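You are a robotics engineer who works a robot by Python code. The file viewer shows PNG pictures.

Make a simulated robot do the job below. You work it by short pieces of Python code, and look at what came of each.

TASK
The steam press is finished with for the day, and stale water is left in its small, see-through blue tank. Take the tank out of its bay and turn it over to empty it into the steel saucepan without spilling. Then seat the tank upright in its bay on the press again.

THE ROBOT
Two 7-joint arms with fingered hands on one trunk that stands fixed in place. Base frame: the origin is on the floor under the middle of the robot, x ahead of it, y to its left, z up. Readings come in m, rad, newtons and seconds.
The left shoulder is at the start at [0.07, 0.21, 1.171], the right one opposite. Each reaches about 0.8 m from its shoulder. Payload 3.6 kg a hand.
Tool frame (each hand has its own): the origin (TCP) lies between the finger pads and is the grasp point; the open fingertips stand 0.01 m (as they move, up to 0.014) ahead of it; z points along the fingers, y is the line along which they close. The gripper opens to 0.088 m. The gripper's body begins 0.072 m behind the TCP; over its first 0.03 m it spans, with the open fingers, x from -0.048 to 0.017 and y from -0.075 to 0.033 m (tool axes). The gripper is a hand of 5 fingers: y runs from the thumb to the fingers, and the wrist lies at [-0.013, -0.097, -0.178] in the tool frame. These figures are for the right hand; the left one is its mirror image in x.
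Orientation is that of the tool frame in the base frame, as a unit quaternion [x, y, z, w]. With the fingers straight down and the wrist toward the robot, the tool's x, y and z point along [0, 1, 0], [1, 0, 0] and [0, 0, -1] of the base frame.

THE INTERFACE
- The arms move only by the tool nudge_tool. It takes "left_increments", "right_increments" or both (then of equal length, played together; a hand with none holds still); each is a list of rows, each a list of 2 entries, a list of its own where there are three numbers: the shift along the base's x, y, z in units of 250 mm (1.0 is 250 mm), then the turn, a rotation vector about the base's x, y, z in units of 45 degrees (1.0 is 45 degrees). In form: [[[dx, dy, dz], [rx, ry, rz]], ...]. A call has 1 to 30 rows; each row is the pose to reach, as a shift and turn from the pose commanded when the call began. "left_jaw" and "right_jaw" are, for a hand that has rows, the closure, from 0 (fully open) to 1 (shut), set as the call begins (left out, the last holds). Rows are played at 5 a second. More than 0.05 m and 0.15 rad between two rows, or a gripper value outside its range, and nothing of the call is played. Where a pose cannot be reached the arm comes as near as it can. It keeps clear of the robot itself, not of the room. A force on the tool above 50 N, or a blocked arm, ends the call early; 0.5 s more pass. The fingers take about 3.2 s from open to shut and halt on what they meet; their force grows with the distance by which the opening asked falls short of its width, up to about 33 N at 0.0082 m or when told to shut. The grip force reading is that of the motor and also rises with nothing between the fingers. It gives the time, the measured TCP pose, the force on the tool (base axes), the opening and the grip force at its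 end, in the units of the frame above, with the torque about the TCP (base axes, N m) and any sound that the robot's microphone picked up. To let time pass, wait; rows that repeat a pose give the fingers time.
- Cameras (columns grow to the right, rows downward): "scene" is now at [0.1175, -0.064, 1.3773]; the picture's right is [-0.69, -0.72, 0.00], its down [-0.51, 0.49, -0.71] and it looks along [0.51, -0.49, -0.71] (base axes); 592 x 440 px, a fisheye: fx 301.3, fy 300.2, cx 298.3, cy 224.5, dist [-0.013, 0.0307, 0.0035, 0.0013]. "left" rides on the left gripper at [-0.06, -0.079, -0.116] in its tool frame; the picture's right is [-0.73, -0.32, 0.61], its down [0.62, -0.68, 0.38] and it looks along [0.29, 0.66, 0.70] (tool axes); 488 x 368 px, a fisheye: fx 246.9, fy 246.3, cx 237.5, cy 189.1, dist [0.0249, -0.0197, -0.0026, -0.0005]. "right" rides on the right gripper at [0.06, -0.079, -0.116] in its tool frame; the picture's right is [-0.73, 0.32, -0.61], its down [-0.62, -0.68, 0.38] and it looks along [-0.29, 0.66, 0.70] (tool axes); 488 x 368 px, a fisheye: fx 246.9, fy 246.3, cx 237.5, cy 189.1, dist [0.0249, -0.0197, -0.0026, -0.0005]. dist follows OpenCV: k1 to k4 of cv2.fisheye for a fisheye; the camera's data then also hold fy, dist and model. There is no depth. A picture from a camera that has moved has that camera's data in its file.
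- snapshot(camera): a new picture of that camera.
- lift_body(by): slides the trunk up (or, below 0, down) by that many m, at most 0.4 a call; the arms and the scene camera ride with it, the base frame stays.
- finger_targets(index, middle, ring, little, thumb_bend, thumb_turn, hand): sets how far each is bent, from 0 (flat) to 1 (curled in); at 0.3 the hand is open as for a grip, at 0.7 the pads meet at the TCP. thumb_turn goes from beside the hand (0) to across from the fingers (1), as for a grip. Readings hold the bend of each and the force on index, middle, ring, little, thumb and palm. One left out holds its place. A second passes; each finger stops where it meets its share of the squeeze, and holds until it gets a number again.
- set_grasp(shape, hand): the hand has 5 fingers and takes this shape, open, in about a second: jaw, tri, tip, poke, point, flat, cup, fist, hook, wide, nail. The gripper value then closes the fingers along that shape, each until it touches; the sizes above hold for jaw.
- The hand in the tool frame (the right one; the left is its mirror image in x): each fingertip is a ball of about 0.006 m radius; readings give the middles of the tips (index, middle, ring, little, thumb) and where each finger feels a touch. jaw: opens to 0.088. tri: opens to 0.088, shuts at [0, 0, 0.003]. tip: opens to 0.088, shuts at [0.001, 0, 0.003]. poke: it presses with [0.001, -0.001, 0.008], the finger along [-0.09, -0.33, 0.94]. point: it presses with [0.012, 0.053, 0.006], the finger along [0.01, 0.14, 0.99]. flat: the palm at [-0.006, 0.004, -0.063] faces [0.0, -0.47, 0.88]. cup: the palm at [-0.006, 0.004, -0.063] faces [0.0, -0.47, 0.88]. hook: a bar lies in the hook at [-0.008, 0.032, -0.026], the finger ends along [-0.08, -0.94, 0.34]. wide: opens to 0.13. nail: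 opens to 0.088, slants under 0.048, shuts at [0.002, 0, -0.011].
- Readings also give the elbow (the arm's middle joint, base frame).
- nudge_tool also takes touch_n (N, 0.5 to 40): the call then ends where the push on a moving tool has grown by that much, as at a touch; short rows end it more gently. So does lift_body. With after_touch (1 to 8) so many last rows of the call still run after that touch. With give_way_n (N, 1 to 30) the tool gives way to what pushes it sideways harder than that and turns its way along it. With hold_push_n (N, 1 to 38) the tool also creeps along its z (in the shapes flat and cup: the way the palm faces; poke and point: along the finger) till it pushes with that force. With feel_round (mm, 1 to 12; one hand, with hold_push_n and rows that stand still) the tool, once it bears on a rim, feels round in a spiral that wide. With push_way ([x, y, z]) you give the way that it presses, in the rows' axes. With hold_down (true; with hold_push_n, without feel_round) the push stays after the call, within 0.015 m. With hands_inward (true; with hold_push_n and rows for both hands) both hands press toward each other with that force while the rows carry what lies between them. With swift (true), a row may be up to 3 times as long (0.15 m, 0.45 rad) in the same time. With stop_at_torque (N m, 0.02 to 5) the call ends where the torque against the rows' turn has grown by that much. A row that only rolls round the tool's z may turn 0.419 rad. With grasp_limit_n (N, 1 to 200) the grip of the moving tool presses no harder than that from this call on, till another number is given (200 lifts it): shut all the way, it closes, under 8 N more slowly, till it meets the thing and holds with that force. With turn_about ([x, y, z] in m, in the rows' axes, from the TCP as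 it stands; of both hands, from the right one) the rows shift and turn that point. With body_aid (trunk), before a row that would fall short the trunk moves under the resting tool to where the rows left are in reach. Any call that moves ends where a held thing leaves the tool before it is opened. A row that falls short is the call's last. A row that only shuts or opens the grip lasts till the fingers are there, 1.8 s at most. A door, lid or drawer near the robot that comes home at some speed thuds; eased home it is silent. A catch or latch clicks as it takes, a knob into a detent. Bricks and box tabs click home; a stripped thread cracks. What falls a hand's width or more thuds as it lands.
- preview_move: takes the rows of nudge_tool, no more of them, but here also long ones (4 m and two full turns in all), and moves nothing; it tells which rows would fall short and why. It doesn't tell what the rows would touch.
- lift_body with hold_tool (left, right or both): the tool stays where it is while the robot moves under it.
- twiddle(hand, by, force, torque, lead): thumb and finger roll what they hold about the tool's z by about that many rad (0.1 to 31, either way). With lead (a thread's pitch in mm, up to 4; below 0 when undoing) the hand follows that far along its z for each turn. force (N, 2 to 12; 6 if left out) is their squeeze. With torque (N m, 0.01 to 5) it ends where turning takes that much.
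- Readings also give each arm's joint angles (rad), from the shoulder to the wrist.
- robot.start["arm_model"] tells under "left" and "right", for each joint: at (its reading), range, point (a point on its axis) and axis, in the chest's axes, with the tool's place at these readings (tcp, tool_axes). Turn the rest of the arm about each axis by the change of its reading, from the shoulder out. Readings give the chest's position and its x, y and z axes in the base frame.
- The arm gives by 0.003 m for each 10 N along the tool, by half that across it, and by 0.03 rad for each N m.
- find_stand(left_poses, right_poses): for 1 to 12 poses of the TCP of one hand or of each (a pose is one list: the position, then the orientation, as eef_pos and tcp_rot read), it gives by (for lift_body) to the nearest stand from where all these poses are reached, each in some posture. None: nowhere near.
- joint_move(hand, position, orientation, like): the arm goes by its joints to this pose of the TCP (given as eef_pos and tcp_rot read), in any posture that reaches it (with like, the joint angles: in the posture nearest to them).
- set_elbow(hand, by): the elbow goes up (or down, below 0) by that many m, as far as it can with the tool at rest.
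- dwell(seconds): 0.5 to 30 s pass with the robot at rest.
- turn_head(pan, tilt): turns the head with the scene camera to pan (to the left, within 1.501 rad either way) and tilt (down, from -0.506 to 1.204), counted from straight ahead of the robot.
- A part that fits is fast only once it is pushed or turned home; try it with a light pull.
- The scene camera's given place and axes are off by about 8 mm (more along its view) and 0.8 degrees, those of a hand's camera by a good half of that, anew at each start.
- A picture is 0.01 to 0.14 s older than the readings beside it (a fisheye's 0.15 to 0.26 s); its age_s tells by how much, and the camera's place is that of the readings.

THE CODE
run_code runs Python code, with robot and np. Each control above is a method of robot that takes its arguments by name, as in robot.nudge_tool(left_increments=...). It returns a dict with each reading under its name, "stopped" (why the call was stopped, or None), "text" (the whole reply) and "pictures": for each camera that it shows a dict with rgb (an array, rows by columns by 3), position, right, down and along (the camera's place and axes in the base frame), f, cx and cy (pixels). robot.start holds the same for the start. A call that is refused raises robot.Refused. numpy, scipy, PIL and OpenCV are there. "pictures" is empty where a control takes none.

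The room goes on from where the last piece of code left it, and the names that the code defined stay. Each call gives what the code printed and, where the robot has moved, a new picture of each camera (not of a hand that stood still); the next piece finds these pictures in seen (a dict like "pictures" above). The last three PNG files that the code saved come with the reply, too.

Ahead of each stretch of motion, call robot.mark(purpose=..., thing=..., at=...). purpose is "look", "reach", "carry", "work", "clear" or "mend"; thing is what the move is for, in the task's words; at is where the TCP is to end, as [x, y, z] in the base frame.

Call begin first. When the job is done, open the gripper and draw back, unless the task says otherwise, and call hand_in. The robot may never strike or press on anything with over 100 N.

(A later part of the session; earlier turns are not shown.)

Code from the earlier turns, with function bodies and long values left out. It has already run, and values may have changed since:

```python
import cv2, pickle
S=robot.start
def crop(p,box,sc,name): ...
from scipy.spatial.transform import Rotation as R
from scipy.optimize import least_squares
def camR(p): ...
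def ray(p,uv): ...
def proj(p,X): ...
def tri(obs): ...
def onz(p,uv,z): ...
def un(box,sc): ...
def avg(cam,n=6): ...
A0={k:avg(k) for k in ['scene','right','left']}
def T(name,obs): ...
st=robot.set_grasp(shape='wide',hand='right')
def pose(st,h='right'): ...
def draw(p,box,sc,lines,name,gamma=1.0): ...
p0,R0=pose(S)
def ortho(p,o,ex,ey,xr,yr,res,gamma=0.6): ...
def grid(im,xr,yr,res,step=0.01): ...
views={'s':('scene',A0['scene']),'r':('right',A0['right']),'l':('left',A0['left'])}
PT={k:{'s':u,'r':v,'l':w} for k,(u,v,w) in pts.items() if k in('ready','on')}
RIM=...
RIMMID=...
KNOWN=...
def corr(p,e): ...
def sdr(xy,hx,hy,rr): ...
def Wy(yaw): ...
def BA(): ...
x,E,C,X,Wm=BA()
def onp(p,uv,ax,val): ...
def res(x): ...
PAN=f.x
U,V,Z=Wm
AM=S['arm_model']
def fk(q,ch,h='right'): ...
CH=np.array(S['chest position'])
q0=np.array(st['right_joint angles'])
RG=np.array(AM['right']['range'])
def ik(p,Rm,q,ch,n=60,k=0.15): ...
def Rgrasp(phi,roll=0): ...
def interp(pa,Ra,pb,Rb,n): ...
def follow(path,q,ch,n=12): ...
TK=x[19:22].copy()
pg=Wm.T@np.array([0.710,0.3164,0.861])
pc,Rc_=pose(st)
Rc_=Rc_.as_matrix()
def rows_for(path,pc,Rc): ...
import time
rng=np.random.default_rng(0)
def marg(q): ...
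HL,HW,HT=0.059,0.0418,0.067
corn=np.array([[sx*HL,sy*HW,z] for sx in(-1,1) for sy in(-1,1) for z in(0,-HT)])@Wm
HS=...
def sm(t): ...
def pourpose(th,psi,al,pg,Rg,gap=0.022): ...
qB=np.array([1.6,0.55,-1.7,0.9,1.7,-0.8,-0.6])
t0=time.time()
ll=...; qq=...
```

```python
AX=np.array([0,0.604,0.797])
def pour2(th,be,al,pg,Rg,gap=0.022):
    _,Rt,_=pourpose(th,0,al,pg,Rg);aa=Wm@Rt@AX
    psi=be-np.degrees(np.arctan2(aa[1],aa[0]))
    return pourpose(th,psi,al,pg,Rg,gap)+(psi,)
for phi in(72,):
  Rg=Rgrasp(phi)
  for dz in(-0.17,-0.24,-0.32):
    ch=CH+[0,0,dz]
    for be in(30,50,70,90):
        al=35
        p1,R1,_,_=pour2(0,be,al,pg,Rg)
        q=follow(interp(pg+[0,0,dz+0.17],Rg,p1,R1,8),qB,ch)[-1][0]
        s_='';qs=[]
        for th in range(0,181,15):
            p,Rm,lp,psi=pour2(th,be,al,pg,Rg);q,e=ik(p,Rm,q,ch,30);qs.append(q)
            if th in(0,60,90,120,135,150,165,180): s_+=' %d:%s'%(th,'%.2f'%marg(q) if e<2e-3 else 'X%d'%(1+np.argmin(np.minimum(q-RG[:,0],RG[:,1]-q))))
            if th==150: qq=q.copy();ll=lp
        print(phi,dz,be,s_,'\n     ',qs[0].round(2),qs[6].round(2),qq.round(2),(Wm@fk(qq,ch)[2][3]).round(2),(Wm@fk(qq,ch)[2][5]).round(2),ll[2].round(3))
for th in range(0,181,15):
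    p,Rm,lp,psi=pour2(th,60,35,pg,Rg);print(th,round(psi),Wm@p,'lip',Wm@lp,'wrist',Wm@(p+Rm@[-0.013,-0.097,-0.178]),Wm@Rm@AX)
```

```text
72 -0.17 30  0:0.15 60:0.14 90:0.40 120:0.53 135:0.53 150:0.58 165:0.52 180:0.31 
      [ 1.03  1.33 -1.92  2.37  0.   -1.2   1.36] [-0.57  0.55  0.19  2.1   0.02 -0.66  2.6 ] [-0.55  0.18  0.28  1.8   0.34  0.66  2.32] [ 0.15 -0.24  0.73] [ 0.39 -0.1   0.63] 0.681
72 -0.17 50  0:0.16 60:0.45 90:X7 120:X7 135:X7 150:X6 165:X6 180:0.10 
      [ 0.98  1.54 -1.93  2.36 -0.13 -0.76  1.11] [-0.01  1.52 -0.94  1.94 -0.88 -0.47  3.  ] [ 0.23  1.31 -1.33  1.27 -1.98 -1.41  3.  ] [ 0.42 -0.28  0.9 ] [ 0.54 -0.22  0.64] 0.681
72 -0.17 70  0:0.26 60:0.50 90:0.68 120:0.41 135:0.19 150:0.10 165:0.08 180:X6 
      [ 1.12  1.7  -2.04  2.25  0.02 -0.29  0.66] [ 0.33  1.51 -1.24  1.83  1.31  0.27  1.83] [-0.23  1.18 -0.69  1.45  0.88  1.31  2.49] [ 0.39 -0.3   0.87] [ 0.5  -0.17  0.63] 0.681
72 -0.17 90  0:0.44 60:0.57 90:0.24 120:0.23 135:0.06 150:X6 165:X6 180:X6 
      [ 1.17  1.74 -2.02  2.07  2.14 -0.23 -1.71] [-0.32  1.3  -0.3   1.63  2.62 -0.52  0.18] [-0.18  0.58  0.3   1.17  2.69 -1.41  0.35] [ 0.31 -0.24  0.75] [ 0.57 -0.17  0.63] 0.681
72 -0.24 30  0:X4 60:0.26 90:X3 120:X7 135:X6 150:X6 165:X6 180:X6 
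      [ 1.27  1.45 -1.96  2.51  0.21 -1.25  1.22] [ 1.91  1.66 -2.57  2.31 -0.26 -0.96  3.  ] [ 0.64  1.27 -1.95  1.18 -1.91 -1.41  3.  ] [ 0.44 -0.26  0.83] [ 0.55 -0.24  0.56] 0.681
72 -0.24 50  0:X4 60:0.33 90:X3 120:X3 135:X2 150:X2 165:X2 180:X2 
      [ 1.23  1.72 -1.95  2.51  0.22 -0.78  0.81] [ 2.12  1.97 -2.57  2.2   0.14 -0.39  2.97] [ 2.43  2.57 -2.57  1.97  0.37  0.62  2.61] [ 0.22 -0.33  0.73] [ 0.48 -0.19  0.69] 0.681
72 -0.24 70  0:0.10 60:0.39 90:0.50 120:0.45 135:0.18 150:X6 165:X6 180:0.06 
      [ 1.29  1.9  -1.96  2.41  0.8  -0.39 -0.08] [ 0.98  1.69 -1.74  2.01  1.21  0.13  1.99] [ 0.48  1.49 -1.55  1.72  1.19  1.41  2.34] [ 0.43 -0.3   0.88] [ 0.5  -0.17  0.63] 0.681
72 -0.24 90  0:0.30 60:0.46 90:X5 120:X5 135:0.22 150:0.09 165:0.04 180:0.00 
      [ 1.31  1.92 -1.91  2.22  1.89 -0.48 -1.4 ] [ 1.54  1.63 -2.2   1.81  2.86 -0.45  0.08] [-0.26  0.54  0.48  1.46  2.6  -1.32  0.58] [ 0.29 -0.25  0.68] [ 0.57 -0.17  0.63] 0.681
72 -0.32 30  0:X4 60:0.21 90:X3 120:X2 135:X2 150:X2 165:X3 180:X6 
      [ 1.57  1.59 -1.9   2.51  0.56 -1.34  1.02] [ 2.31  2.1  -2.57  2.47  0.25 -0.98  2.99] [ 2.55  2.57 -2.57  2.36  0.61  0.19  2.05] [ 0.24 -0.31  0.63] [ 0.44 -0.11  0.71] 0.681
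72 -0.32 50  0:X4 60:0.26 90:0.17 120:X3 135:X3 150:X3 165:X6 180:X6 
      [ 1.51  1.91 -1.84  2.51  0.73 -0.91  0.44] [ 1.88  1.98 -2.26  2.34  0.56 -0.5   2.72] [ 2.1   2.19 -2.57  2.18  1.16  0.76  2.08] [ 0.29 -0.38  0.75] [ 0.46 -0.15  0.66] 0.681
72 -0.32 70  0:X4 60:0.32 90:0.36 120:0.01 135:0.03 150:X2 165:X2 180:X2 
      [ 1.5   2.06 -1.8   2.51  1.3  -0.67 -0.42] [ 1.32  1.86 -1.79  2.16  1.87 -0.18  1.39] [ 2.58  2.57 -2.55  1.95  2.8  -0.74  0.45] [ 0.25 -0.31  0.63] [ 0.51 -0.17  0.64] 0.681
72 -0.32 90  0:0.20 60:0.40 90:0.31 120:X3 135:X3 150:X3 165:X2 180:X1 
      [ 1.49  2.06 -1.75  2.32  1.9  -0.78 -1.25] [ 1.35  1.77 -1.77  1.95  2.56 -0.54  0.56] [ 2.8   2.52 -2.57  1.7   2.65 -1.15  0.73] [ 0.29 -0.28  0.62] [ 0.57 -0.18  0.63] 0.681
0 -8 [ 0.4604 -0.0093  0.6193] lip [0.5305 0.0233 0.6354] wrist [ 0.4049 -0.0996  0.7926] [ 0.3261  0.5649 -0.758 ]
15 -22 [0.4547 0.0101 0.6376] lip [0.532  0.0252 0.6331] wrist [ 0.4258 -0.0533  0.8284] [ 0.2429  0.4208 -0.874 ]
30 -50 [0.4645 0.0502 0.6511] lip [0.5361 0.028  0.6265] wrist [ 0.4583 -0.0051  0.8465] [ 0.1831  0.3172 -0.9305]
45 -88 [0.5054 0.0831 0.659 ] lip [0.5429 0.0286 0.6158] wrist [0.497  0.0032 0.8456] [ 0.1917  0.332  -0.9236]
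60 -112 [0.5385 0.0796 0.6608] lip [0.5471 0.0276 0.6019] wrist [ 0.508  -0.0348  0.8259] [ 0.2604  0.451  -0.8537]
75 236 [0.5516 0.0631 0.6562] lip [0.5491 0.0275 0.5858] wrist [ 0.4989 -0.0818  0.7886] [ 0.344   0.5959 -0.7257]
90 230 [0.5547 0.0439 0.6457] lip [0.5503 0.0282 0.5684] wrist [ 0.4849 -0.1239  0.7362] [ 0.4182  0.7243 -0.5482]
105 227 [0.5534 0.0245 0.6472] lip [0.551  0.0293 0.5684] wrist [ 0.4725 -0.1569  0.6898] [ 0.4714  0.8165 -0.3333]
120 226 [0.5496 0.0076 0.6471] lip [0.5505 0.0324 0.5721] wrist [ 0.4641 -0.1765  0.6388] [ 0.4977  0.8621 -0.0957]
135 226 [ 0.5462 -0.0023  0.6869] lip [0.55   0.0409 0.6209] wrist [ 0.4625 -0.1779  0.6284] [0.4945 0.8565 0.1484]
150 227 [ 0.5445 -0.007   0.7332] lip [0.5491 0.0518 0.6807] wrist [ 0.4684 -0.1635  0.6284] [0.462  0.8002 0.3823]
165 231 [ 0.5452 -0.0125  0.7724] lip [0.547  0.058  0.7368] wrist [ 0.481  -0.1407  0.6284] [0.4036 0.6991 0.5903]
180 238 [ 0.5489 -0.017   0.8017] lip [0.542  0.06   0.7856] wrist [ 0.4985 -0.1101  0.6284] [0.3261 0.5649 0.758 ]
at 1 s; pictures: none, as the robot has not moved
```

```python
def pour3(th,psi,al,pg,Rg,gap=0.022):
    thd=th;th,psi,al=np.radians([th,psi,al])
    d=-U*np.cos(al)+V*np.sin(al);Rz=R.from_rotvec(Z*psi).as_matrix()
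    Q=Rz@R.from_rotvec(np.cross(Z,d)*th).as_matrix();dw=Rz@d
    lip=-U*HL+V*0.030
    w=sm((thd-100)/60)
    ref=lip*(1-0.45*w)
    o=np.r_[PAN[:2],0]-dw*0.012*(1-w)-Q@ref
    Rt=Q@Rg;pt=Q@(pg-TK)
    low=(corn@Q.T)[:,2].min()
    hs=pt+HS[:,:3]@Rt.T;low=min(low,(hs[:,2]-HS[:,3]).min()-0.005)
    o[2]=PAN[2]+gap-low
    return o+pt,Rt,o+Q@(-U*HL+V*HW)
qA=np.array([1.6,0.5,-1.5,0.7,-1.4,1.0,2.35])
pg=Wm.T@np.array([0.712,0.3164,0.861])
for phi in(78,):
  Rg=Rgrasp(phi)
  for dz in(-0.10,-0.16):
    ch=CH+[0,0,dz]
    qg,e=ik(pg,Rg,qA,ch);print('grasp',qg,e)
    for ps0,ps1 in((0,30),(20,40),(40,40),(20,60),(60,60)):
        al=35
        p1,R1,_=pour3(0,ps0,al,pg,Rg)
        q=follow(interp(pg,Rg,p1,R1,12),qg,ch)[-1][0]
        s_='';qs=[]
        for th in range(0,181,15):
            p,Rm,lp=pour3(th,ps0+(ps1-ps0)*min(1,th/150),al+25*sm((th-100)/60),pg,Rg);q,e=ik(p,Rm,q,ch,30);qs.append(q)
            if th in(0,60,90,120,135,150,165,180): s_+=' %d:%s'%(th,'%.2f'%marg(q) if e<2e-3 else 'X%d'%(1+np.argmin(np.minimum(q-RG[:,0],RG[:,1]-q))))
            if th==150: qq=q.copy();ll=lp
        print(phi,dz,ps0,ps1,s_,'\n     ',qs[0].round(2),qs[6].round(2),qq.round(2),(Wm@fk(qq,ch)[2][3]).round(2),(Wm@fk(qq,ch)[2][5]).round(2),ll[2].round(3))
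for th in range(0,181,15):
    p,Rm,lp=pour3(th,40,35+25*sm((th-100)/60),pg,Rg);print(th,Wm@p,'lip',Wm@lp,'wrist',Wm@(p+Rm@[-0.013,-0.097,-0.178]),Wm@Rm@AX)
```

```text
grasp [ 1.5081  0.5251 -1.5626  0.6591 -1.2819  0.8991  2.3033] 4.437972912663986e-12
78 -0.1 0 30  0:0.98 60:X5 90:0.26 120:0.55 135:0.43 150:0.27 165:0.15 180:0.03 
      [ 0.7   1.38 -1.51  1.54 -0.74  0.22  1.58] [-0.34 -0.14  0.36  1.68 -2.31 -0.07  0.13] [-0.21  0.07 -0.04  1.39 -2.34 -1.14 -0.69] [ 0.19 -0.14  0.77] [0.37 0.05 0.63] 0.701
78 -0.1 20 40  0:0.84 60:0.15 90:0.58 120:0.60 135:0.49 150:0.32 165:0.18 180:0.04 
      [ 0.73  1.27 -1.43  1.33 -0.7   0.57  1.26] [-0.45  0.21  0.14  1.68 -2.28 -0.13  0.38] [-0.28  0.18 -0.1   1.44 -2.35 -1.09 -0.57] [ 0.2  -0.17  0.77] [0.36 0.02 0.63] 0.701
78 -0.1 40 40  0:0.53 60:0.30 90:0.55 120:0.59 135:0.49 150:0.32 165:0.18 180:0.04 
      [ 0.83  1.13 -1.46  1.13 -0.76  0.88  1.03] [-0.48  0.43  0.    1.66 -2.31 -0.21  0.57] [-0.28  0.18 -0.1   1.44 -2.35 -1.09 -0.57] [ 0.2  -0.17  0.77] [0.36 0.02 0.63] 0.701
78 -0.1 20 60  0:0.84 60:0.25 90:0.58 120:0.56 135:0.46 150:0.33 165:0.18 180:0.00 
      [ 0.73  1.27 -1.43  1.33 -0.7   0.57  1.26] [-0.48  0.54 -0.08  1.64 -2.28 -0.26  0.62] [-0.35  0.43 -0.23  1.48 -2.38 -1.08 -0.31] [ 0.23 -0.24  0.8 ] [ 0.38 -0.04  0.63] 0.701
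78 -0.1 60 60  0:0.30 60:0.77 90:0.72 120:0.45 135:0.32 150:0.22 165:0.18 180:0.02 
      [ 0.99  0.99 -1.62  0.96 -0.75  1.11  0.79] [-0.43  0.32  0.27  1.55 -0.98  0.57 -0.94] [-0.27 -0.18  0.5   1.48 -0.36  0.95 -2.7 ] [ 0.13 -0.11  0.77] [ 0.38 -0.04  0.63] 0.701
grasp [ 1.6304  0.5281 -1.6164  0.6654 -1.2434  0.9826  2.338 ] 4.163447979305003e-12
78 -0.16 0 30  0:0.76 60:X5 90:0.08 120:0.46 135:0.46 150:0.41 165:0.30 180:0.20 
      [ 1.09  1.52 -1.8   1.7  -1.03  0.28  1.92] [-0.32 -0.32  0.49  1.93 -2.53  0.19  0.21] [-0.29  0.08 -0.03  1.68 -2.25 -1.   -0.86] [ 0.17 -0.16  0.71] [0.37 0.05 0.63] 0.701
78 -0.16 20 40  0:0.82 60:X5 90:0.45 120:0.61 135:0.57 150:0.49 165:0.33 180:0.20 
      [ 1.01  1.4  -1.63  1.51 -0.78  0.59  1.42] [-0.48  0.05  0.3   1.93 -2.4   0.14  0.39] [-0.36  0.17 -0.05  1.72 -2.28 -0.93 -0.72] [ 0.18 -0.19  0.72] [0.36 0.02 0.63] 0.701
78 -0.16 40 40  0:0.53 60:X5 90:0.47 120:0.58 135:0.60 150:0.49 165:0.33 180:0.20 
      [ 1.04  1.26 -1.6   1.32 -0.78  0.89  1.16] [-0.55  0.31  0.19  1.9  -2.39  0.04  0.57] [-0.36  0.17 -0.05  1.72 -2.29 -0.92 -0.71] [ 0.18 -0.19  0.72] [0.36 0.02 0.63] 0.701
78 -0.16 20 60  0:0.82 60:X5 90:0.52 120:0.58 135:0.58 150:0.50 165:0.33 180:0.17 
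      [ 1.01  1.4  -1.63  1.51 -0.78  0.59  1.42] [-0.57  0.45  0.13  1.89 -2.34 -0.02  0.62] [-0.46  0.45 -0.12  1.76 -2.32 -0.91 -0.41] [ 0.22 -0.26  0.75] [ 0.38 -0.04  0.63] 0.701
78 -0.16 60 60  0:0.30 60:0.59 90:0.50 120:0.17 135:0.23 150:0.31 165:0.29 180:0.16 
      [ 1.18  1.12 -1.73  1.17 -0.76  1.12  0.92] [ 0.6   1.33 -1.77  1.8  -1.54 -0.91  0.54] [-0.4   0.66 -0.35  1.76 -2.05 -1.1  -0.57] [ 0.28 -0.28  0.77] [ 0.38 -0.04  0.63] 0.701
0 [0.6129 0.0305 0.6193] lip [0.544  0.0271 0.6354] wrist [ 0.6566 -0.0595  0.7961] [-0.2613  0.5692 -0.7796]
15 [0.6149 0.0306 0.6354] lip [0.5442 0.0272 0.6331] wrist [ 0.6119 -0.0634  0.8155] [-0.0532  0.5874 -0.8076]
30 [0.6126 0.0304 0.647 ] lip [0.5449 0.0272 0.6265] wrist [ 0.5635 -0.0676  0.818 ] [ 0.1551  0.6056 -0.7805]
45 [0.6061 0.0299 0.6532] lip [0.5459 0.0273 0.6158] wrist [ 0.5149 -0.0719  0.8035] [ 0.3493  0.6226 -0.7002]
60 [0.5958 0.029  0.6536] lip [0.5473 0.0274 0.6019] wrist [ 0.4692 -0.0759  0.773 ] [ 0.5162  0.6372 -0.5723]
75 [0.5825 0.0278 0.6482] lip [0.549  0.0276 0.5858] wrist [ 0.4297 -0.0793  0.7285] [ 0.6444  0.6484 -0.4053]
90 [0.567  0.0264 0.6374] lip [0.5507 0.0277 0.5684] wrist [ 0.399  -0.082   0.6731] [ 0.7252  0.6555 -0.2107]
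105 [0.5504 0.0253 0.6454] lip [0.5525 0.0276 0.5746] wrist [ 0.378  -0.0816  0.6349] [ 0.7601  0.6497 -0.0066]
120 [0.536  0.0291 0.677 ] lip [0.5563 0.0235 0.6093] wrist [ 0.3576 -0.055   0.6284] [0.8274 0.541  0.1508]
135 [0.5297 0.0352 0.7114] lip [0.5622 0.0129 0.6525] wrist [ 0.3506 -0.0131  0.6284] [0.8872 0.3544 0.2956]
150 [0.5278 0.0383 0.7468] lip [0.5656 0.     0.7006] wrist [0.3642 0.0164 0.6284] [0.8638 0.2004 0.4623]
165 [0.5233 0.0404 0.7806] lip [ 0.568  -0.0043  0.7486] wrist [0.3913 0.0144 0.6284] [0.7416 0.2042 0.6391]
180 [0.5184 0.0422 0.8052] lip [ 0.5691 -0.0047  0.7891] wrist [0.4271 0.0014 0.6284] [0.566  0.2681 0.7796]
at 1 s; pictures: none, as the robot has not moved
```

```python
Rg=Rgrasp(78)
pre=Wm.T@np.array([0.708,0.275,1.03])
qpre,e=ik(pre,Rg,np.array([1.45,0.55,-1.2,0.7,-1.6,1.05,2.3]),CH,k=0.0);print(qpre,e)
tips=np.array(st['right_fingertips']+[[0.06,-0.079,-0.116]])
for s_ in np.linspace(0,1,15):
    p,Rm,P,_=fk(q0+(qpre-q0)*s_,CH);t=(p+tips@Rm.T)@Wm.T
    print(round(s_,2),Wm@p,t.max(0),t.min(0)[2].round(3),Wm@P[3])
```

```text
[ 1.4698  0.6956 -1.2028  0.9388 -1.6009  1.1259  2.4599] 5.072244237614597e-16
0.0 [0.5722 0.0079 1.1132] [0.6419 0.0604 1.2294] 1.122 [ 0.3899 -0.3304  1.2435]
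0.07 [0.5897 0.0269 1.1142] [0.6644 0.0597 1.2459] 1.117 [ 0.4034 -0.3243  1.2226]
0.14 [0.6109 0.0465 1.1161] [0.6816 0.0578 1.2586] 1.101 [ 0.4169 -0.3149  1.2032]
0.21 [0.6353 0.0654 1.1171] [0.7023 0.0594 1.2629] 1.083 [ 0.4302 -0.3025  1.1857]
0.29 [0.6614 0.0828 1.1157] [0.717  0.0866 1.2562] 1.063 [ 0.4431 -0.2872  1.1702]
0.36 [0.6875 0.0989 1.1105] [0.724  0.1068 1.2384] 1.046 [ 0.4554 -0.2693  1.1571]
0.43 [0.7111 0.1142 1.1012] [0.7297 0.1204 1.2121] 1.033 [ 0.4669 -0.2492  1.1466]
0.5 [0.7305 0.1294 1.0883] [0.7458 0.1288 1.1812] 1.022 [ 0.4772 -0.2271  1.1386]
0.57 [0.744  0.1452 1.0732] [0.7652 0.1539 1.1507] 1.011 [ 0.4863 -0.2033  1.1334]
0.64 [0.7508 0.1622 1.0576] [0.7843 0.1896 1.1249] 1.006 [ 0.4938 -0.1782  1.131 ]
0.71 [0.751  0.1808 1.0435] [0.7902 0.2263 1.1072] 1.006 [ 0.4995 -0.1522  1.1313]
0.79 [0.7454 0.2013 1.0327] [0.7832 0.2604 1.0994] 1.011 [ 0.5034 -0.1257  1.1342]
0.86 [0.7352 0.2238 1.0264] [0.7651 0.2919 1.1016] 1.018 [ 0.5051 -0.0989  1.1395]
0.93 [0.7221 0.2485 1.0255] [0.7389 0.3201 1.1128] 1.027 [ 0.5046 -0.0722  1.1472]
1.0 [0.708 0.275 1.03 ] [0.7388 0.345  1.131 ] 1.038 [ 0.5017 -0.0459  1.1569]
at 1 s; pictures: none, as the robot has not moved
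```

```python
def brief(st):
    p,Rr=pose(st)
    print('stopped',st['stopped'],'t',st['t'],'uvz',Wm@p,'q',st['right_joint angles'],'elbow',Wm@st['right_elbow'],'chest',st['chest position'])
    print('F',st['right_contact_force'],'M',st['right_moment'],'w',st['right_width'],'grip',st['right_grasp_force'],'ff',st['right_finger forces'],'left',st['left_eef_pos'])
    for ln in st['text'].split('\n'):
        if not ln.startswith(('left_','t:','right_eef','right_tcp','right_contact','right_moment','right_width','right_grasp','right_shape','right_finger forces','right_joint','right_elbow','chest','head','trunk')): print('  ',ln)
robot.mark(purpose="reach",thing="blue tank",at=list(map(float,pre)))
st=robot.joint_move(hand='right',position=list(map(float,pre)),orientation=list(map(float,R.from_matrix(Rg).as_quat())),like=list(map(float,qpre)))
brief(st)
A2={k:avg(k,4) for k in ['scene','right','left']}
```

```text
stopped None t 6.5 uvz [0.7087 0.2763 1.0307] q [1.459, 0.702, -1.171, 0.962, -1.625, 1.141, 2.473] elbow [ 0.5036 -0.0486  1.1571] chest [0.0041, -0.0024, 1.1707]
F [-0.8, -1.1, -0.1] M [0.01, 0.0, 0.0] w 0.1294 grip 0.1 ff [0.0, 0.0, 0.0, 0.0, 0.0, 0.0] left [0.584, -0.053, 1.0632]
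   right_bend: [0.13, 0.15, 0.12, 0.0, 0.0, 1.0]
   right_fingertips: [[0.0044, 0.0709, -0.0117], [-0.0088, 0.0718, -0.0105], [-0.0231, 0.0705, -0.0135], [-0.0378, 0.0649, -0.0314], [-0.0001, -0.0715, -0.0142]]
at 7 s; pictures: scene, right
```

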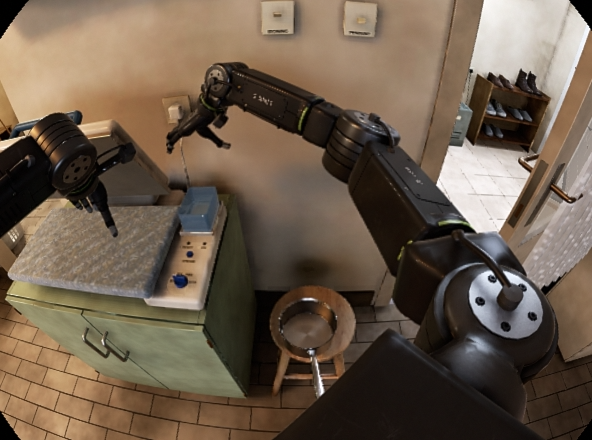

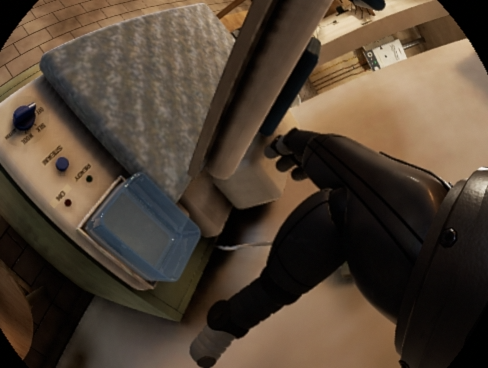

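```python
def rr_pts(hx,hy,rr):
    out=[]
    for k,(sx,sy) in enumerate([(1,1),(-1,1),(-1,-1),(1,-1)]):
        for t in np.linspace(0,np.pi/2,5)+k*np.pi/2: out.append([sx*(hx-rr)+rr*np.cos(t),sy*(hy-rr)+rr*np.sin(t),0])
    out.append(out[0]);out=np.array(out)
    return np.concatenate([np.linspace(out[i],out[i+1],6) for i in range(len(out)-1)])
def model():
    bay=(X['bayFL']+X['bayBR'])/2;d=np.abs(Wm@(X['bayFL']-X['bayBR']))/2
    return [(x[19:22]+rr_pts(x[22],x[23],x[24])@Wy(x[18]+x[25]),(255,255,0)),(bay+rr_pts(d[0],d[1],1e-4)@Wm,(0,255,0))]+[(X[n][None],(255,0,0)) for n in('ready','on','steam','lid0','cabBR')]
draw(corr(A2['right'],E['right']),(50,150,220,330),6,model(),'a.png',0.7)
draw(corr(A2['right'],E['right']),(50,150,220,330),6,[],'b.png',0.7)
```

```text
at 7 s; pictures: a.png, b.png
```

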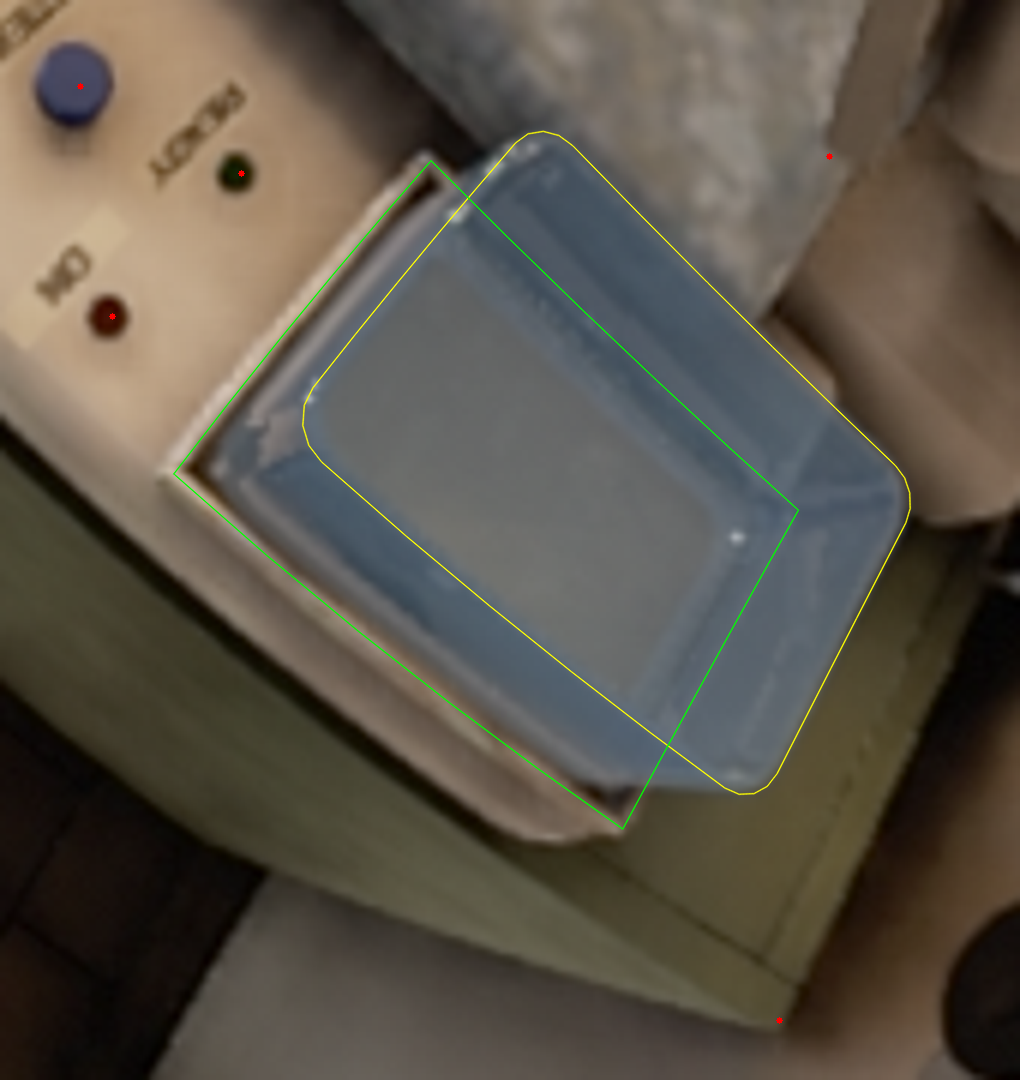

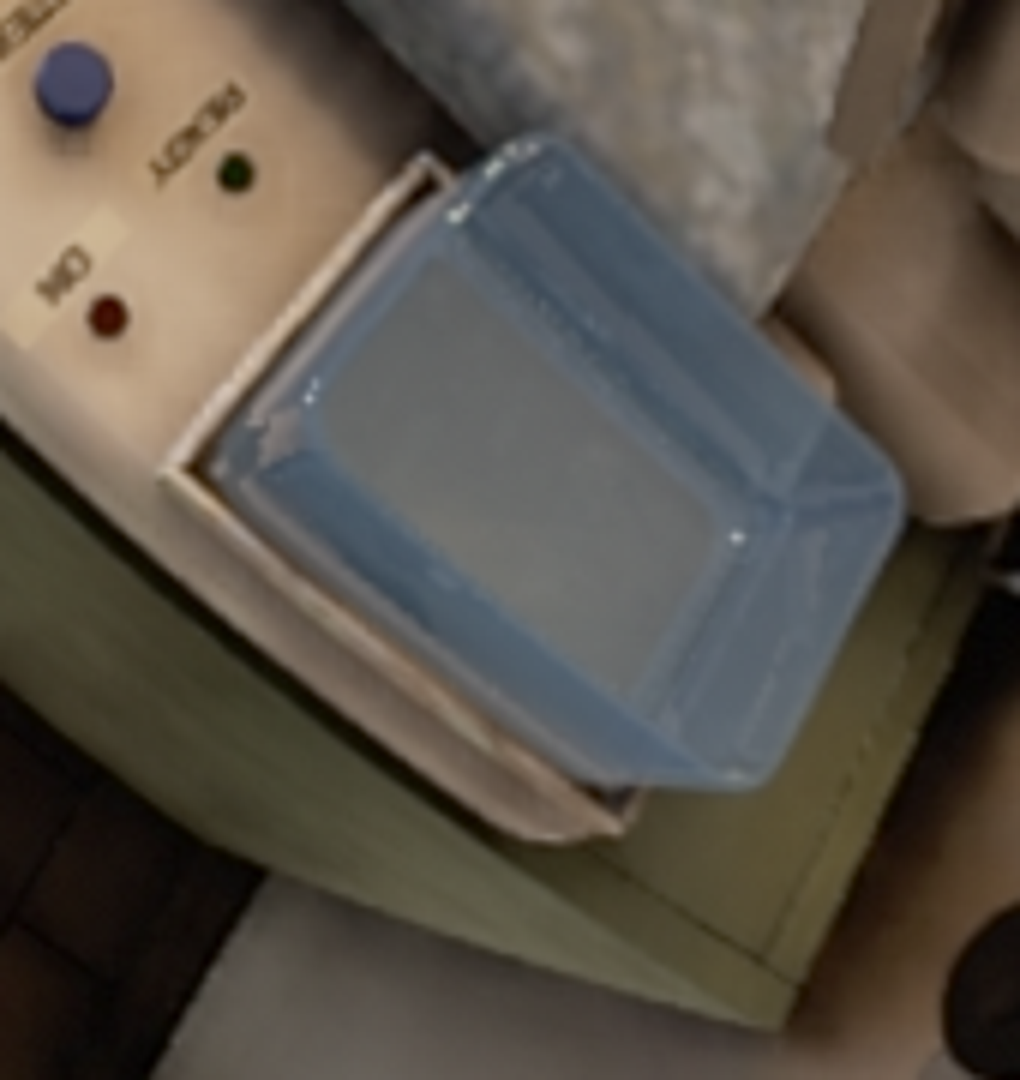

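```python
d6=un((50,150),6);views['r2']=('right',A2['right'])
for n,q in dict(ready=(235,173),on=(108,316),steam=(73,82),lid0=(829,152),cabBR=(782,1031),bayFL=(425,156),bayFR=(171,469),bayBR=(622,828)).items(): PT[n]['r2']=d6(*q)
RIM['r2']=[d6(*q) for q in[(600,173),(680,252),(780,352),(860,430),(904,500),(875,580),(830,668),(785,755),(745,790),(545,134)]]
RIMMID['r2']=[d6(*q) for q in[(458,212),(495,168),(312,395),(400,530),(500,613),(600,692)]]
robot.mark(purpose="reach",thing="blue tank",at=list(map(float,pre-[0,0,0.1])))
st=robot.lift_body(by=-0.10);brief(st)
A3={k:avg(k,4) for k in ['scene','right','left']}
x,E,C,X,Wm=BA()
draw(corr(A3['right'],E['right']),(60,110,290,340),4,model(),'a.png',0.7)
pp=corr(A3['left'],E['left']);cc=proj(pp,x[19:22])[0].astype(int);box=(cc[0]-70,cc[1]-50,cc[0]+70,cc[1]+110);print(box)
draw(pp,box,6,model(),'b.png',0.7)
```

```text
stopped None t 8.3 uvz [0.7087 0.2758 0.9319] q [1.477, 0.709, -1.204, 0.967, -1.602, 1.133, 2.478] elbow [ 0.5028 -0.0508  1.0568] chest [0.0032, -0.0018, 1.0702]
F [-0.1, -0.7, -0.4] M [-0.02, 0.03, 0.02] w 0.1294 grip 0.0 ff [0.1, 0.1, 0.1, 0.0, 0.0, 0.1] left [0.5855, -0.0532, 0.9641]
   right_bend: [0.13, 0.15, 0.12, 0.0, 0.0, 1.0]
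   right_fingertips: [[0.0044, 0.0709, -0.0117], [-0.0088, 0.0718, -0.0105], [-0.0231, 0.0705, -0.0135], [-0.0378, 0.0649, -0.0314], [-0.0001, -0.0715, -0.0142]]
rms 0.571391326403301 yaw -44.84577025648678 -0.16308796564969086 tank [0.7133 0.314  0.8808] size [0.1182 0.0836] 0.011869716044759358 sd [0.0045 0.0022 0.0013 0.0027 0.0005 0.0003 0.001  0.0061]
{'scene': array([0.0012, 0.0045, 0.0071, 0.0014, 0.0006, 0.0081]), 'right': array([-0.0022, -0.0008, -0.0016,  0.001 ,  0.    ,  0.0042]), 'left': array([ 0.0011, -0.0013, -0.0034, -0.0077,  0.0012, -0.0021])}
ready [0.62   0.3291 0.8153]
on [0.6198 0.285  0.8152]
steam [0.5806 0.3146 0.8188]
cabFR [0.4005 0.2567 0.7679]
cabBR [0.8784 0.2567 0.7685]
lid0 [0.6987 0.3759 0.9136]
pan [0.5358 0.0207 0.4881]
foot [ 0.4322  0.1563 -0.0019]
bayFL [0.6494 0.3616 0.8237]
bayFR [0.6494 0.2674 0.8237]
bayBR [0.7767 0.2674 0.8237]
(np.int64(306), np.int64(-6), np.int64(446), np.int64(154))
at 8 s; pictures: scene, right, left, a.png, b.png
```

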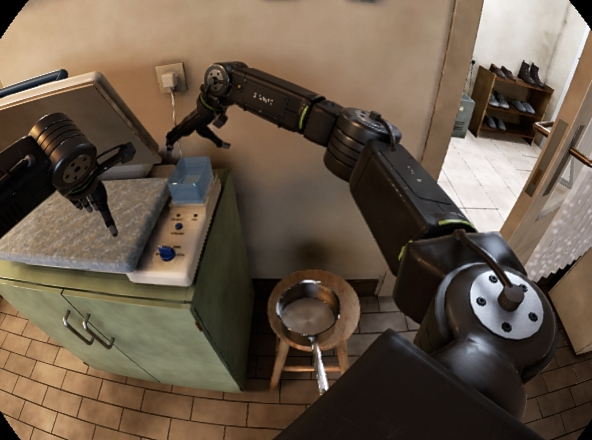

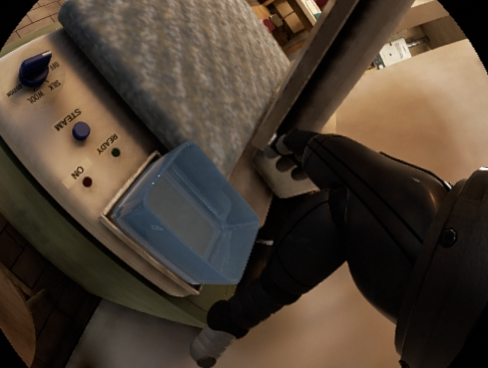

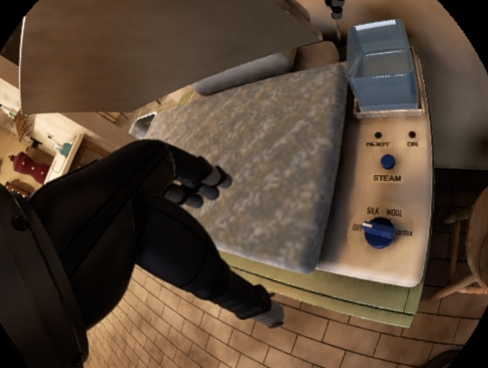

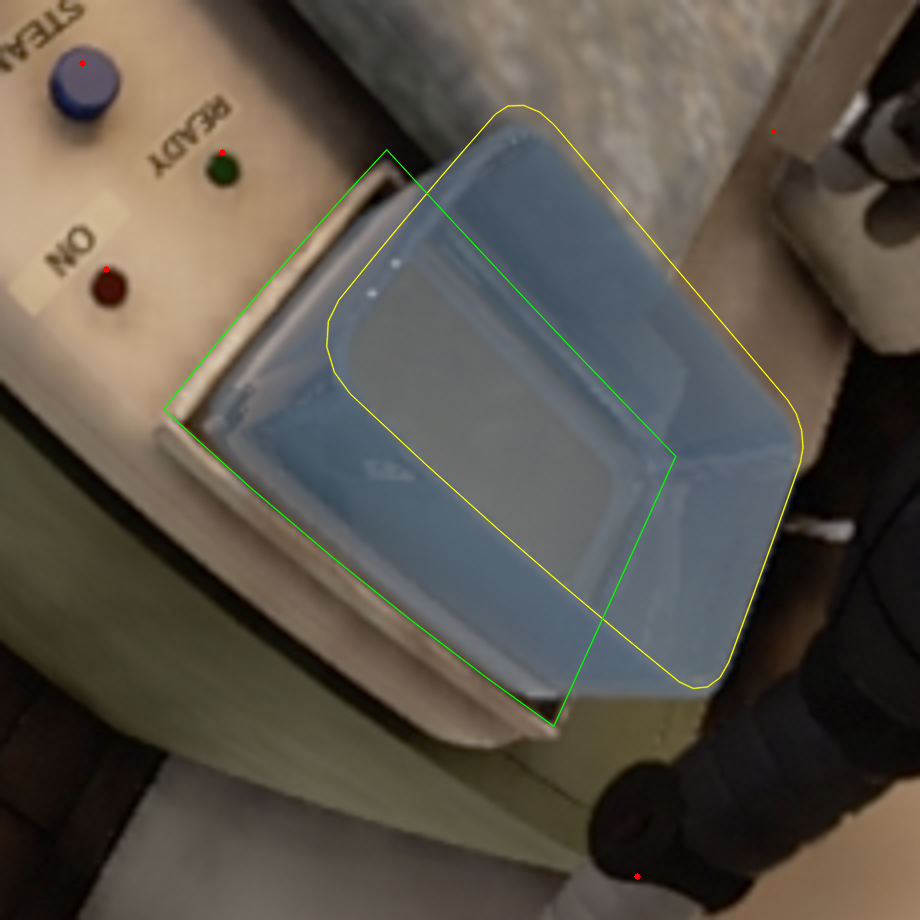

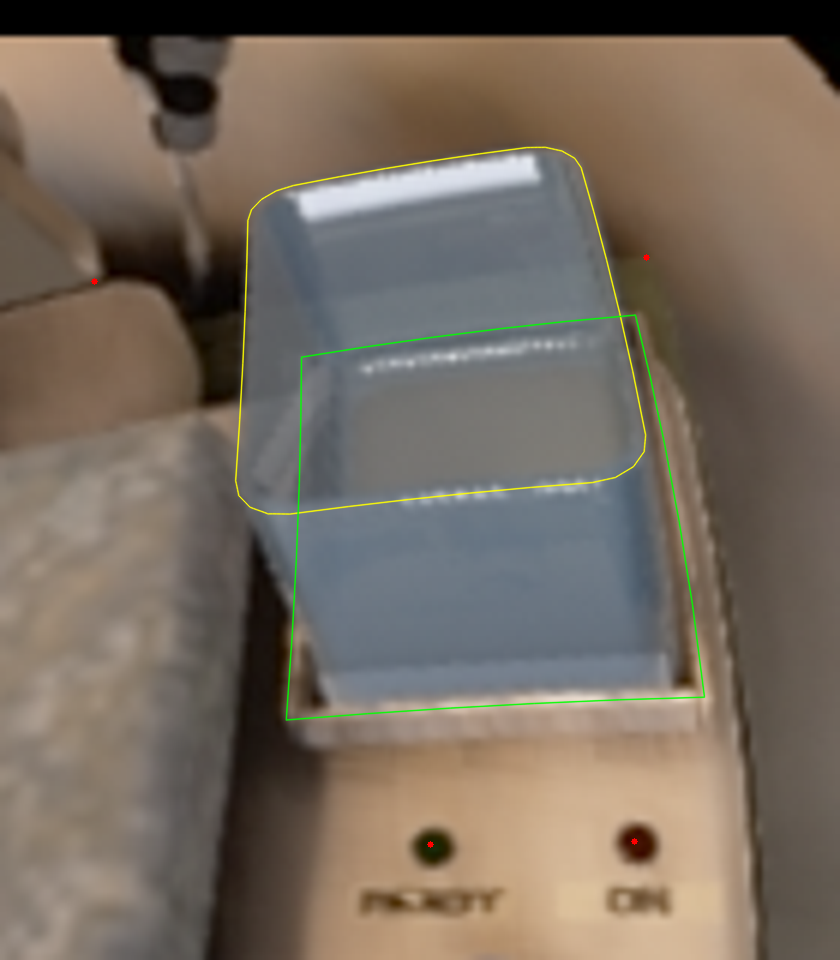

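```python
e4=un((60,110),4);f6=un((306,-6),6)
views['r3']=('right',A3['right']);views['l3']=('left',A3['left'])
for n,q in dict(ready=(223,168),on=(109,286),steam=(86,79),lid0=(776,145),bayFL=(388,163),bayFR=(166,427),bayBR=(556,734)).items(): PT[n]['r3']=e4(*q)
RIM['r3']=[e4(*q) for q in[(560,152),(620,222),(700,318),(770,398),(800,460),(780,535),(750,615),(722,680),(515,121)]]
RIMMID['r3']=[e4(*q) for q in[(372,293),(396,263),(470,172),(400,449),(500,541),(600,625)]]
for n,q in dict(ready=(433,847),on=(637,844),lid0=(100,281),bayFL=(294,718),bayFR=(700,693),bayBR=(640,315)).items(): PT[n]['l3']=f6(*q)
RIM['l3']=[f6(*q) for q in[(320,184),(420,167),(520,151),(249,260),(243,400),(595,220),(612,290)]]
RIMMID['l3']=[f6(*q) for q in[(410,499),(480,492),(570,486)]]
def BA2():
    names=list(PT);vs=list(views);nv=len(vs)
    x0=np.r_[x[:26],np.zeros(6*nv),np.concatenate([X[n] if n in X else tri([(views[v][1],q) for v,q in PT[n].items()])[0] for n in names])]
    def unpack(x):
        E={'scene':x[:6],'right':x[6:12],'left':x[12:18]};D=dict(zip(vs,x[26:26+6*nv].reshape(-1,6)))
        return E,{v:corr(p,E[c]+D[v]) for v,(c,p) in views.items()},dict(zip(names,x[26+6*nv:].reshape(-1,3))),D
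    cache={}
    for DD in(RIM,RIMMID):
        for v,qs in DD.items(): cache[id(DD),v]=np.array([camR(views[v][1]).T@ray(views[v][1],q)[1] for q in qs])
    def res(x):
        E,C,X,D=unpack(x);e=[]
        e+=list(E['scene']/[.004,.004,.007,.008,.008,.008])
        for h in('right','left'): e+=list(E[h]/[.0025,.0025,.004,.005,.005,.005])
        for v in vs: e+=list(D[v]/[.001,.001,.001,.003,.003,.003])
        for n in names:
            for v,q in PT[n].items(): e+=list((proj(C[v],X[n])[0]-q)/(0.25 if n in('ready','on') else 0.6))
        for v,Xk,q,sg in KNOWN: e+=list((proj(C[v],Xk)[0]-q)/sg)
        Wm=Wy(x[18]);Wt=Wy(x[18]+x[25]);Y={n:Wm@X[n] for n in X}
        for DD,off in((RIM,0),(RIMMID,-0.0015)):
            for v in DD:
                o=C[v]['position'];sg=0.6*np.linalg.norm(o-x[19:22])/C[v]['f']
                for d in cache[id(DD),v]@camR(C[v]).T: e.append((sdr((Wt@(o+d*(x[21]-o[2])/d[2]-x[19:22]))[:2],x[22],x[23],x[24])-off)/sg)
        e+=[x[25]/0.015,(x[24]-0.008)/0.004]
        for n,m,ax in[('ready','on',(0,2)),('bayFL','bayFR',(0,2)),('bayFR','bayBR',(1,2)),('cabFR','cabBR',(1,2))]:
            for i in ax: e.append((Y[n][i]-Y[m][i])/(0.002 if n=='cabFR' else 0.0004))
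        e.append(X['foot'][2]/0.015)
        return np.array(e)
    f=least_squares(res,x0,x_scale=0.01);xx=f.x;E_,C_,X_,D=unpack(xx);Wm=Wy(xx[18])
    sd=np.sqrt(np.diag(np.linalg.inv(f.jac.T@f.jac)))
    print('rms',np.std(f.fun),'yaw',np.degrees(xx[18]),np.degrees(xx[25]),'tank',Wm@xx[19:22],'size',2*xx[22:24],xx[24],'sd',sd[18:26]);print(E_);print(D)
    for n in names: print(n,Wm@X_[n])
    return xx,E_,C_,X_,Wm
x,E,C,X,Wm=BA2()
p3,R3=pose(st);print(p3,R3.as_quat(),R3.inv().apply(A3['right']['position']-p3),R3.inv().apply(A3['right']['along']),R.from_matrix(R3.as_matrix()@Rg.T).as_rotvec())
print(R0.inv().apply(A0['right']['position']-p0),R0.inv().apply(A0['right']['along']))
TP=[((p3+R3.apply(t))[None],(0,255,255)) for t in st['right_fingertips']]
draw(C['r3'],(60,110,330,368),4,model()+TP,'a.png',0.6)
draw(C['l3'],(306,0,446,140),6,model()+TP,'b.png',0.6)
draw(corr(A3['scene'],E['scene']),(140,100,250,230),8,model()+TP,'c.png',0.6)
```

```text
rms 0.5616994662592231 yaw -44.82022087107424 -0.2727256465526346 tank [0.7172 0.3152 0.8777] size [0.1195 0.084 ] 0.011849246747629178 sd [0.0044 0.0025 0.0016 0.0024 0.0004 0.0003 0.0008 0.0048]
{'scene': array([0.0007, 0.0048, 0.0059, 0.0021, 0.0016, 0.0069]), 'right': array([-0.0012, -0.0012, -0.0003, -0.0006,  0.0008,  0.0025]), 'left': array([ 0.001 , -0.0025, -0.0017, -0.0065,  0.0007, -0.002 ])}
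{'s': array([0.    , 0.0003, 0.0001, 0.0003, 0.0002, 0.001 ]), 'r': array([-0.0001,  0.0001, -0.0006, -0.0004,  0.0007,  0.0005]), 'l': array([ 0.0003, -0.0003,  0.0002, -0.0018,  0.0008, -0.0008]), 'r2': array([-0.0001,  0.0011,  0.0007, -0.0018,  0.0002,  0.0002]), 'r3': array([-0.0001, -0.0014, -0.0001,  0.0019, -0.0005,  0.0002]), 'l3': array([-0.0001, -0.0001, -0.0003, -0.0005, -0.0005,  0.0001])}
ready [0.6229 0.3302 0.8122]
on [0.6229 0.2859 0.8121]
steam [0.5834 0.3158 0.8159]
cabFR [0.4021 0.2574 0.7642]
cabBR [0.8839 0.2572 0.7647]
lid0 [0.7014 0.3764 0.9126]
pan [0.5383 0.0193 0.4828]
foot [ 0.4343  0.1552 -0.0084]
bayFL [0.6525 0.3623 0.8216]
bayFR [0.6527 0.2681 0.8215]
bayBR [0.7804 0.2681 0.8215]
[ 0.6969 -0.3044  0.9319] [ 0.3789  0.9197 -0.04    0.095 ] [ 0.0597 -0.0806 -0.1146] [-0.2909  0.6587  0.6938] [0.001  0.0032 0.0012]
[ 0.0589 -0.0783 -0.116 ] [-0.2912  0.6588  0.6936]
at 8 s; pictures: a.png, b.png, c.png
```

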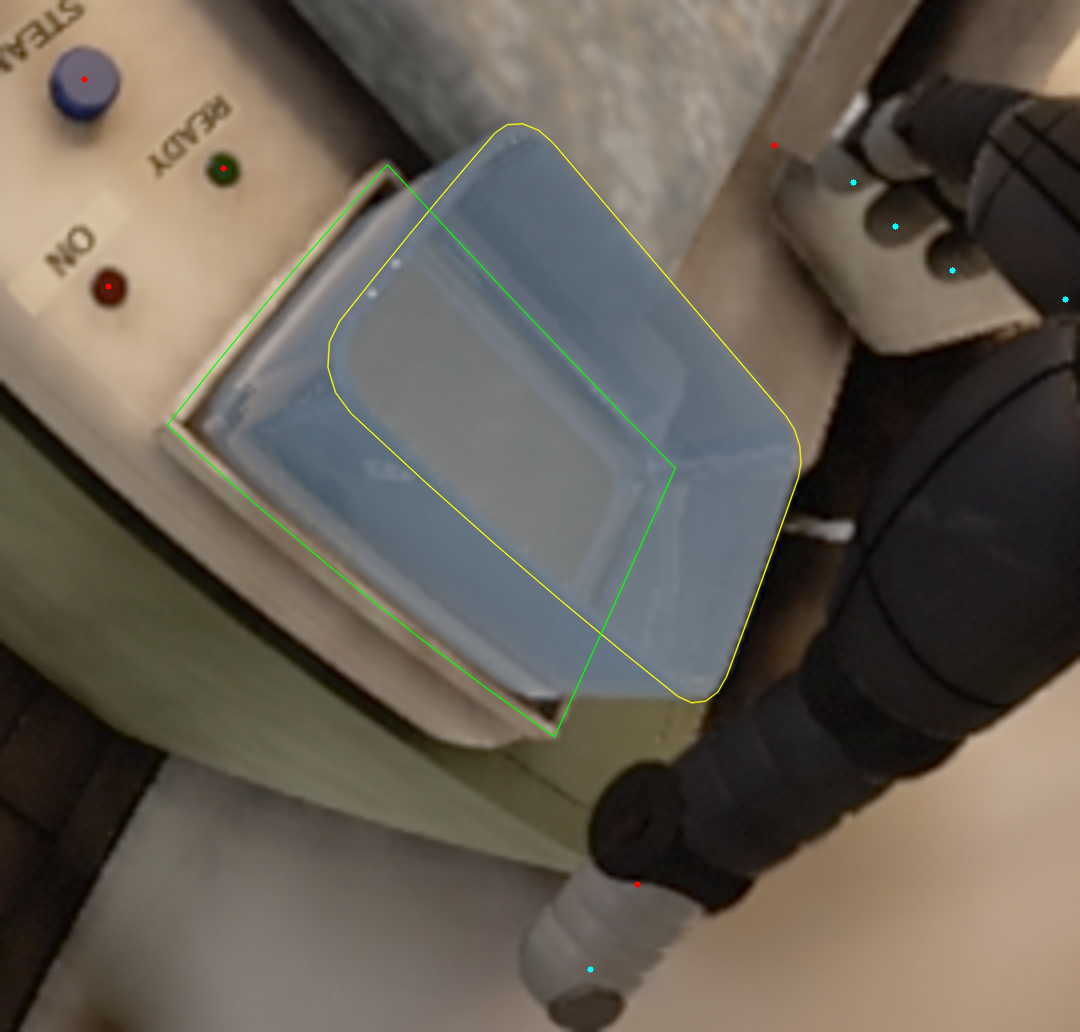

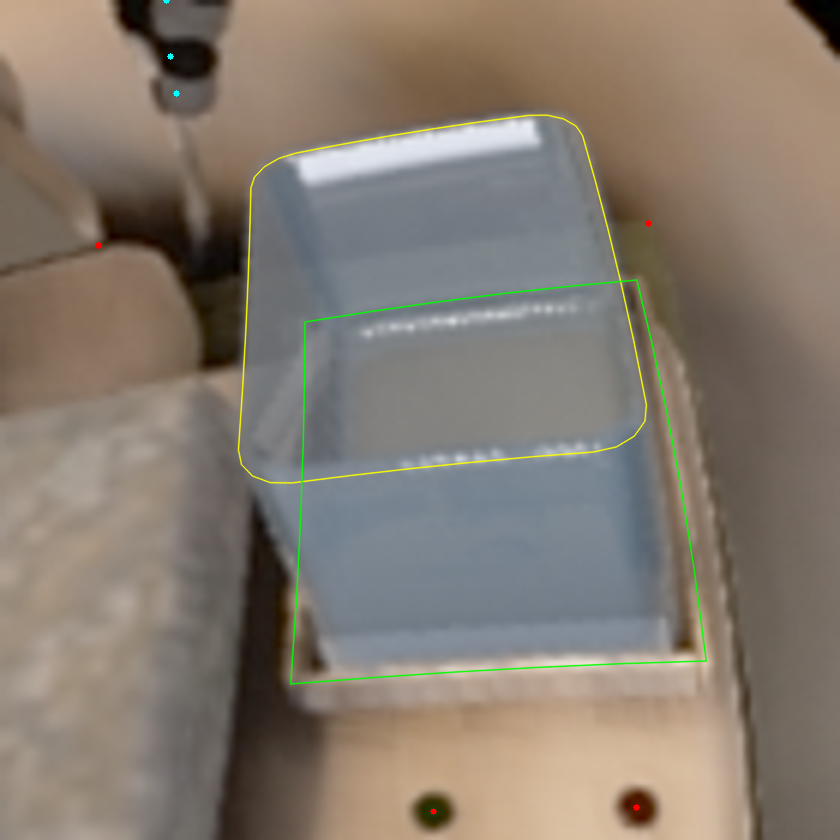

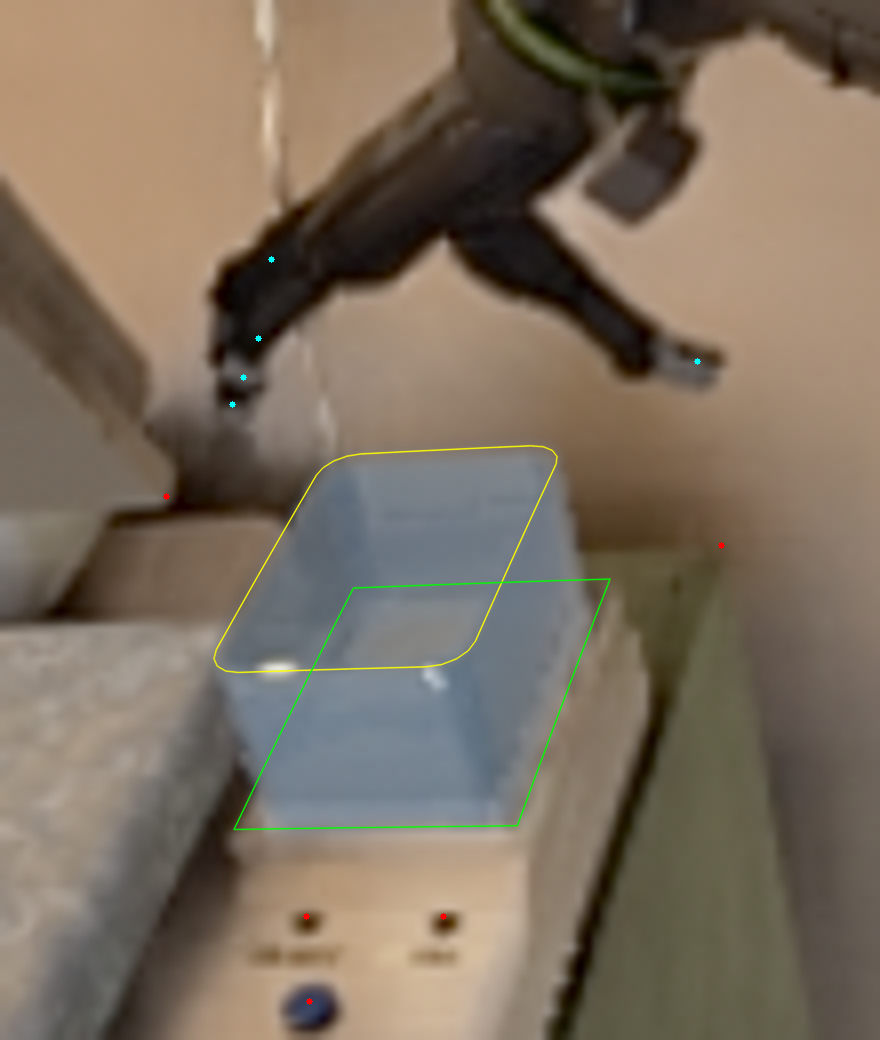

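```python
Wm=Wy(np.radians(-44.85));U,V,Z=Wm
TK=x[19:22].copy();tk=Wm@TK;print(tk)
cmdp=pre-[0,0,0.1];cmdR=Rg.copy()
def play(path,**kw):
    global cmdp,cmdR,st
    st=robot.nudge_tool(right_increments=rows_for(path,cmdp,cmdR),**kw)
    if st['stopped'] is None: cmdp,cmdR=path[-1][0].copy(),path[-1][1].copy()
    else: cmdp,cmdR=pose(st)[0],pose(st)[1].as_matrix()
    brief(st);return st
pg=Wm.T@np.array([0.714,tk[1],0.860])
way=[(0.709,0.284,0.922),(0.711,0.296,0.910),(0.712,0.306,0.896),(0.713,0.3105,0.884),(0.714,0.314,0.871)]
robot.mark(purpose="reach",thing="blue tank",at=list(map(float,pg)))
play([(Wm.T@np.array(w),Rg) for w in way]+[(pg,Rg)],right_jaw=0.18,touch_n=5)
def look(n=3):
    A={k:avg(k,n) for k in ['scene','right','left']}
    p3,R3=pose(st);TP=[((p3+R3.apply(t))[None],(0,255,255)) for t in st['right_fingertips']]
    draw(corr(A['right'],E['right']),(80,110,380,368),3,model()+TP,'a.png',0.6)
    draw(corr(A['left'],E['left']),(306,0,446,140),7,model()+TP,'b.png',0.6)
    draw(corr(A['scene'],E['scene']),(140,110,250,220),8,TP,'c.png',0.6)
    return A
A4=look()
```

```text
[0.717  0.3156 0.8777]
stopped None t 12.1 uvz [0.7134 0.3146 0.8594] q [1.396, 0.522, -1.206, 0.686, -1.593, 1.007, 2.334] elbow [0.4848 0.0014 1.0327] chest [0.0035, -0.0017, 1.0703]
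F [0.1, 0.4, 0.2] M [-0.03, 0.01, -0.02] w 0.1065 grip 0.0 ff [0.0, 0.0, 0.0, 0.0, 0.1, 0.0] left [0.5839, -0.0527, 0.9632]
   right_bend: [0.24, 0.24, 0.23, 0.15, 0.0, 1.0]
   right_fingertips: [[0.0051, 0.0594, -0.0031], [-0.0093, 0.0595, -0.0024], [-0.0227, 0.06, -0.0054], [-0.0361, 0.0573, -0.0235], [-0.0002, -0.0598, -0.0042]]
   right joints allow a turn about the tool's z of: [0.349, -0.175]
at 12 s; pictures: scene, right, a.png, b.png, c.png
```

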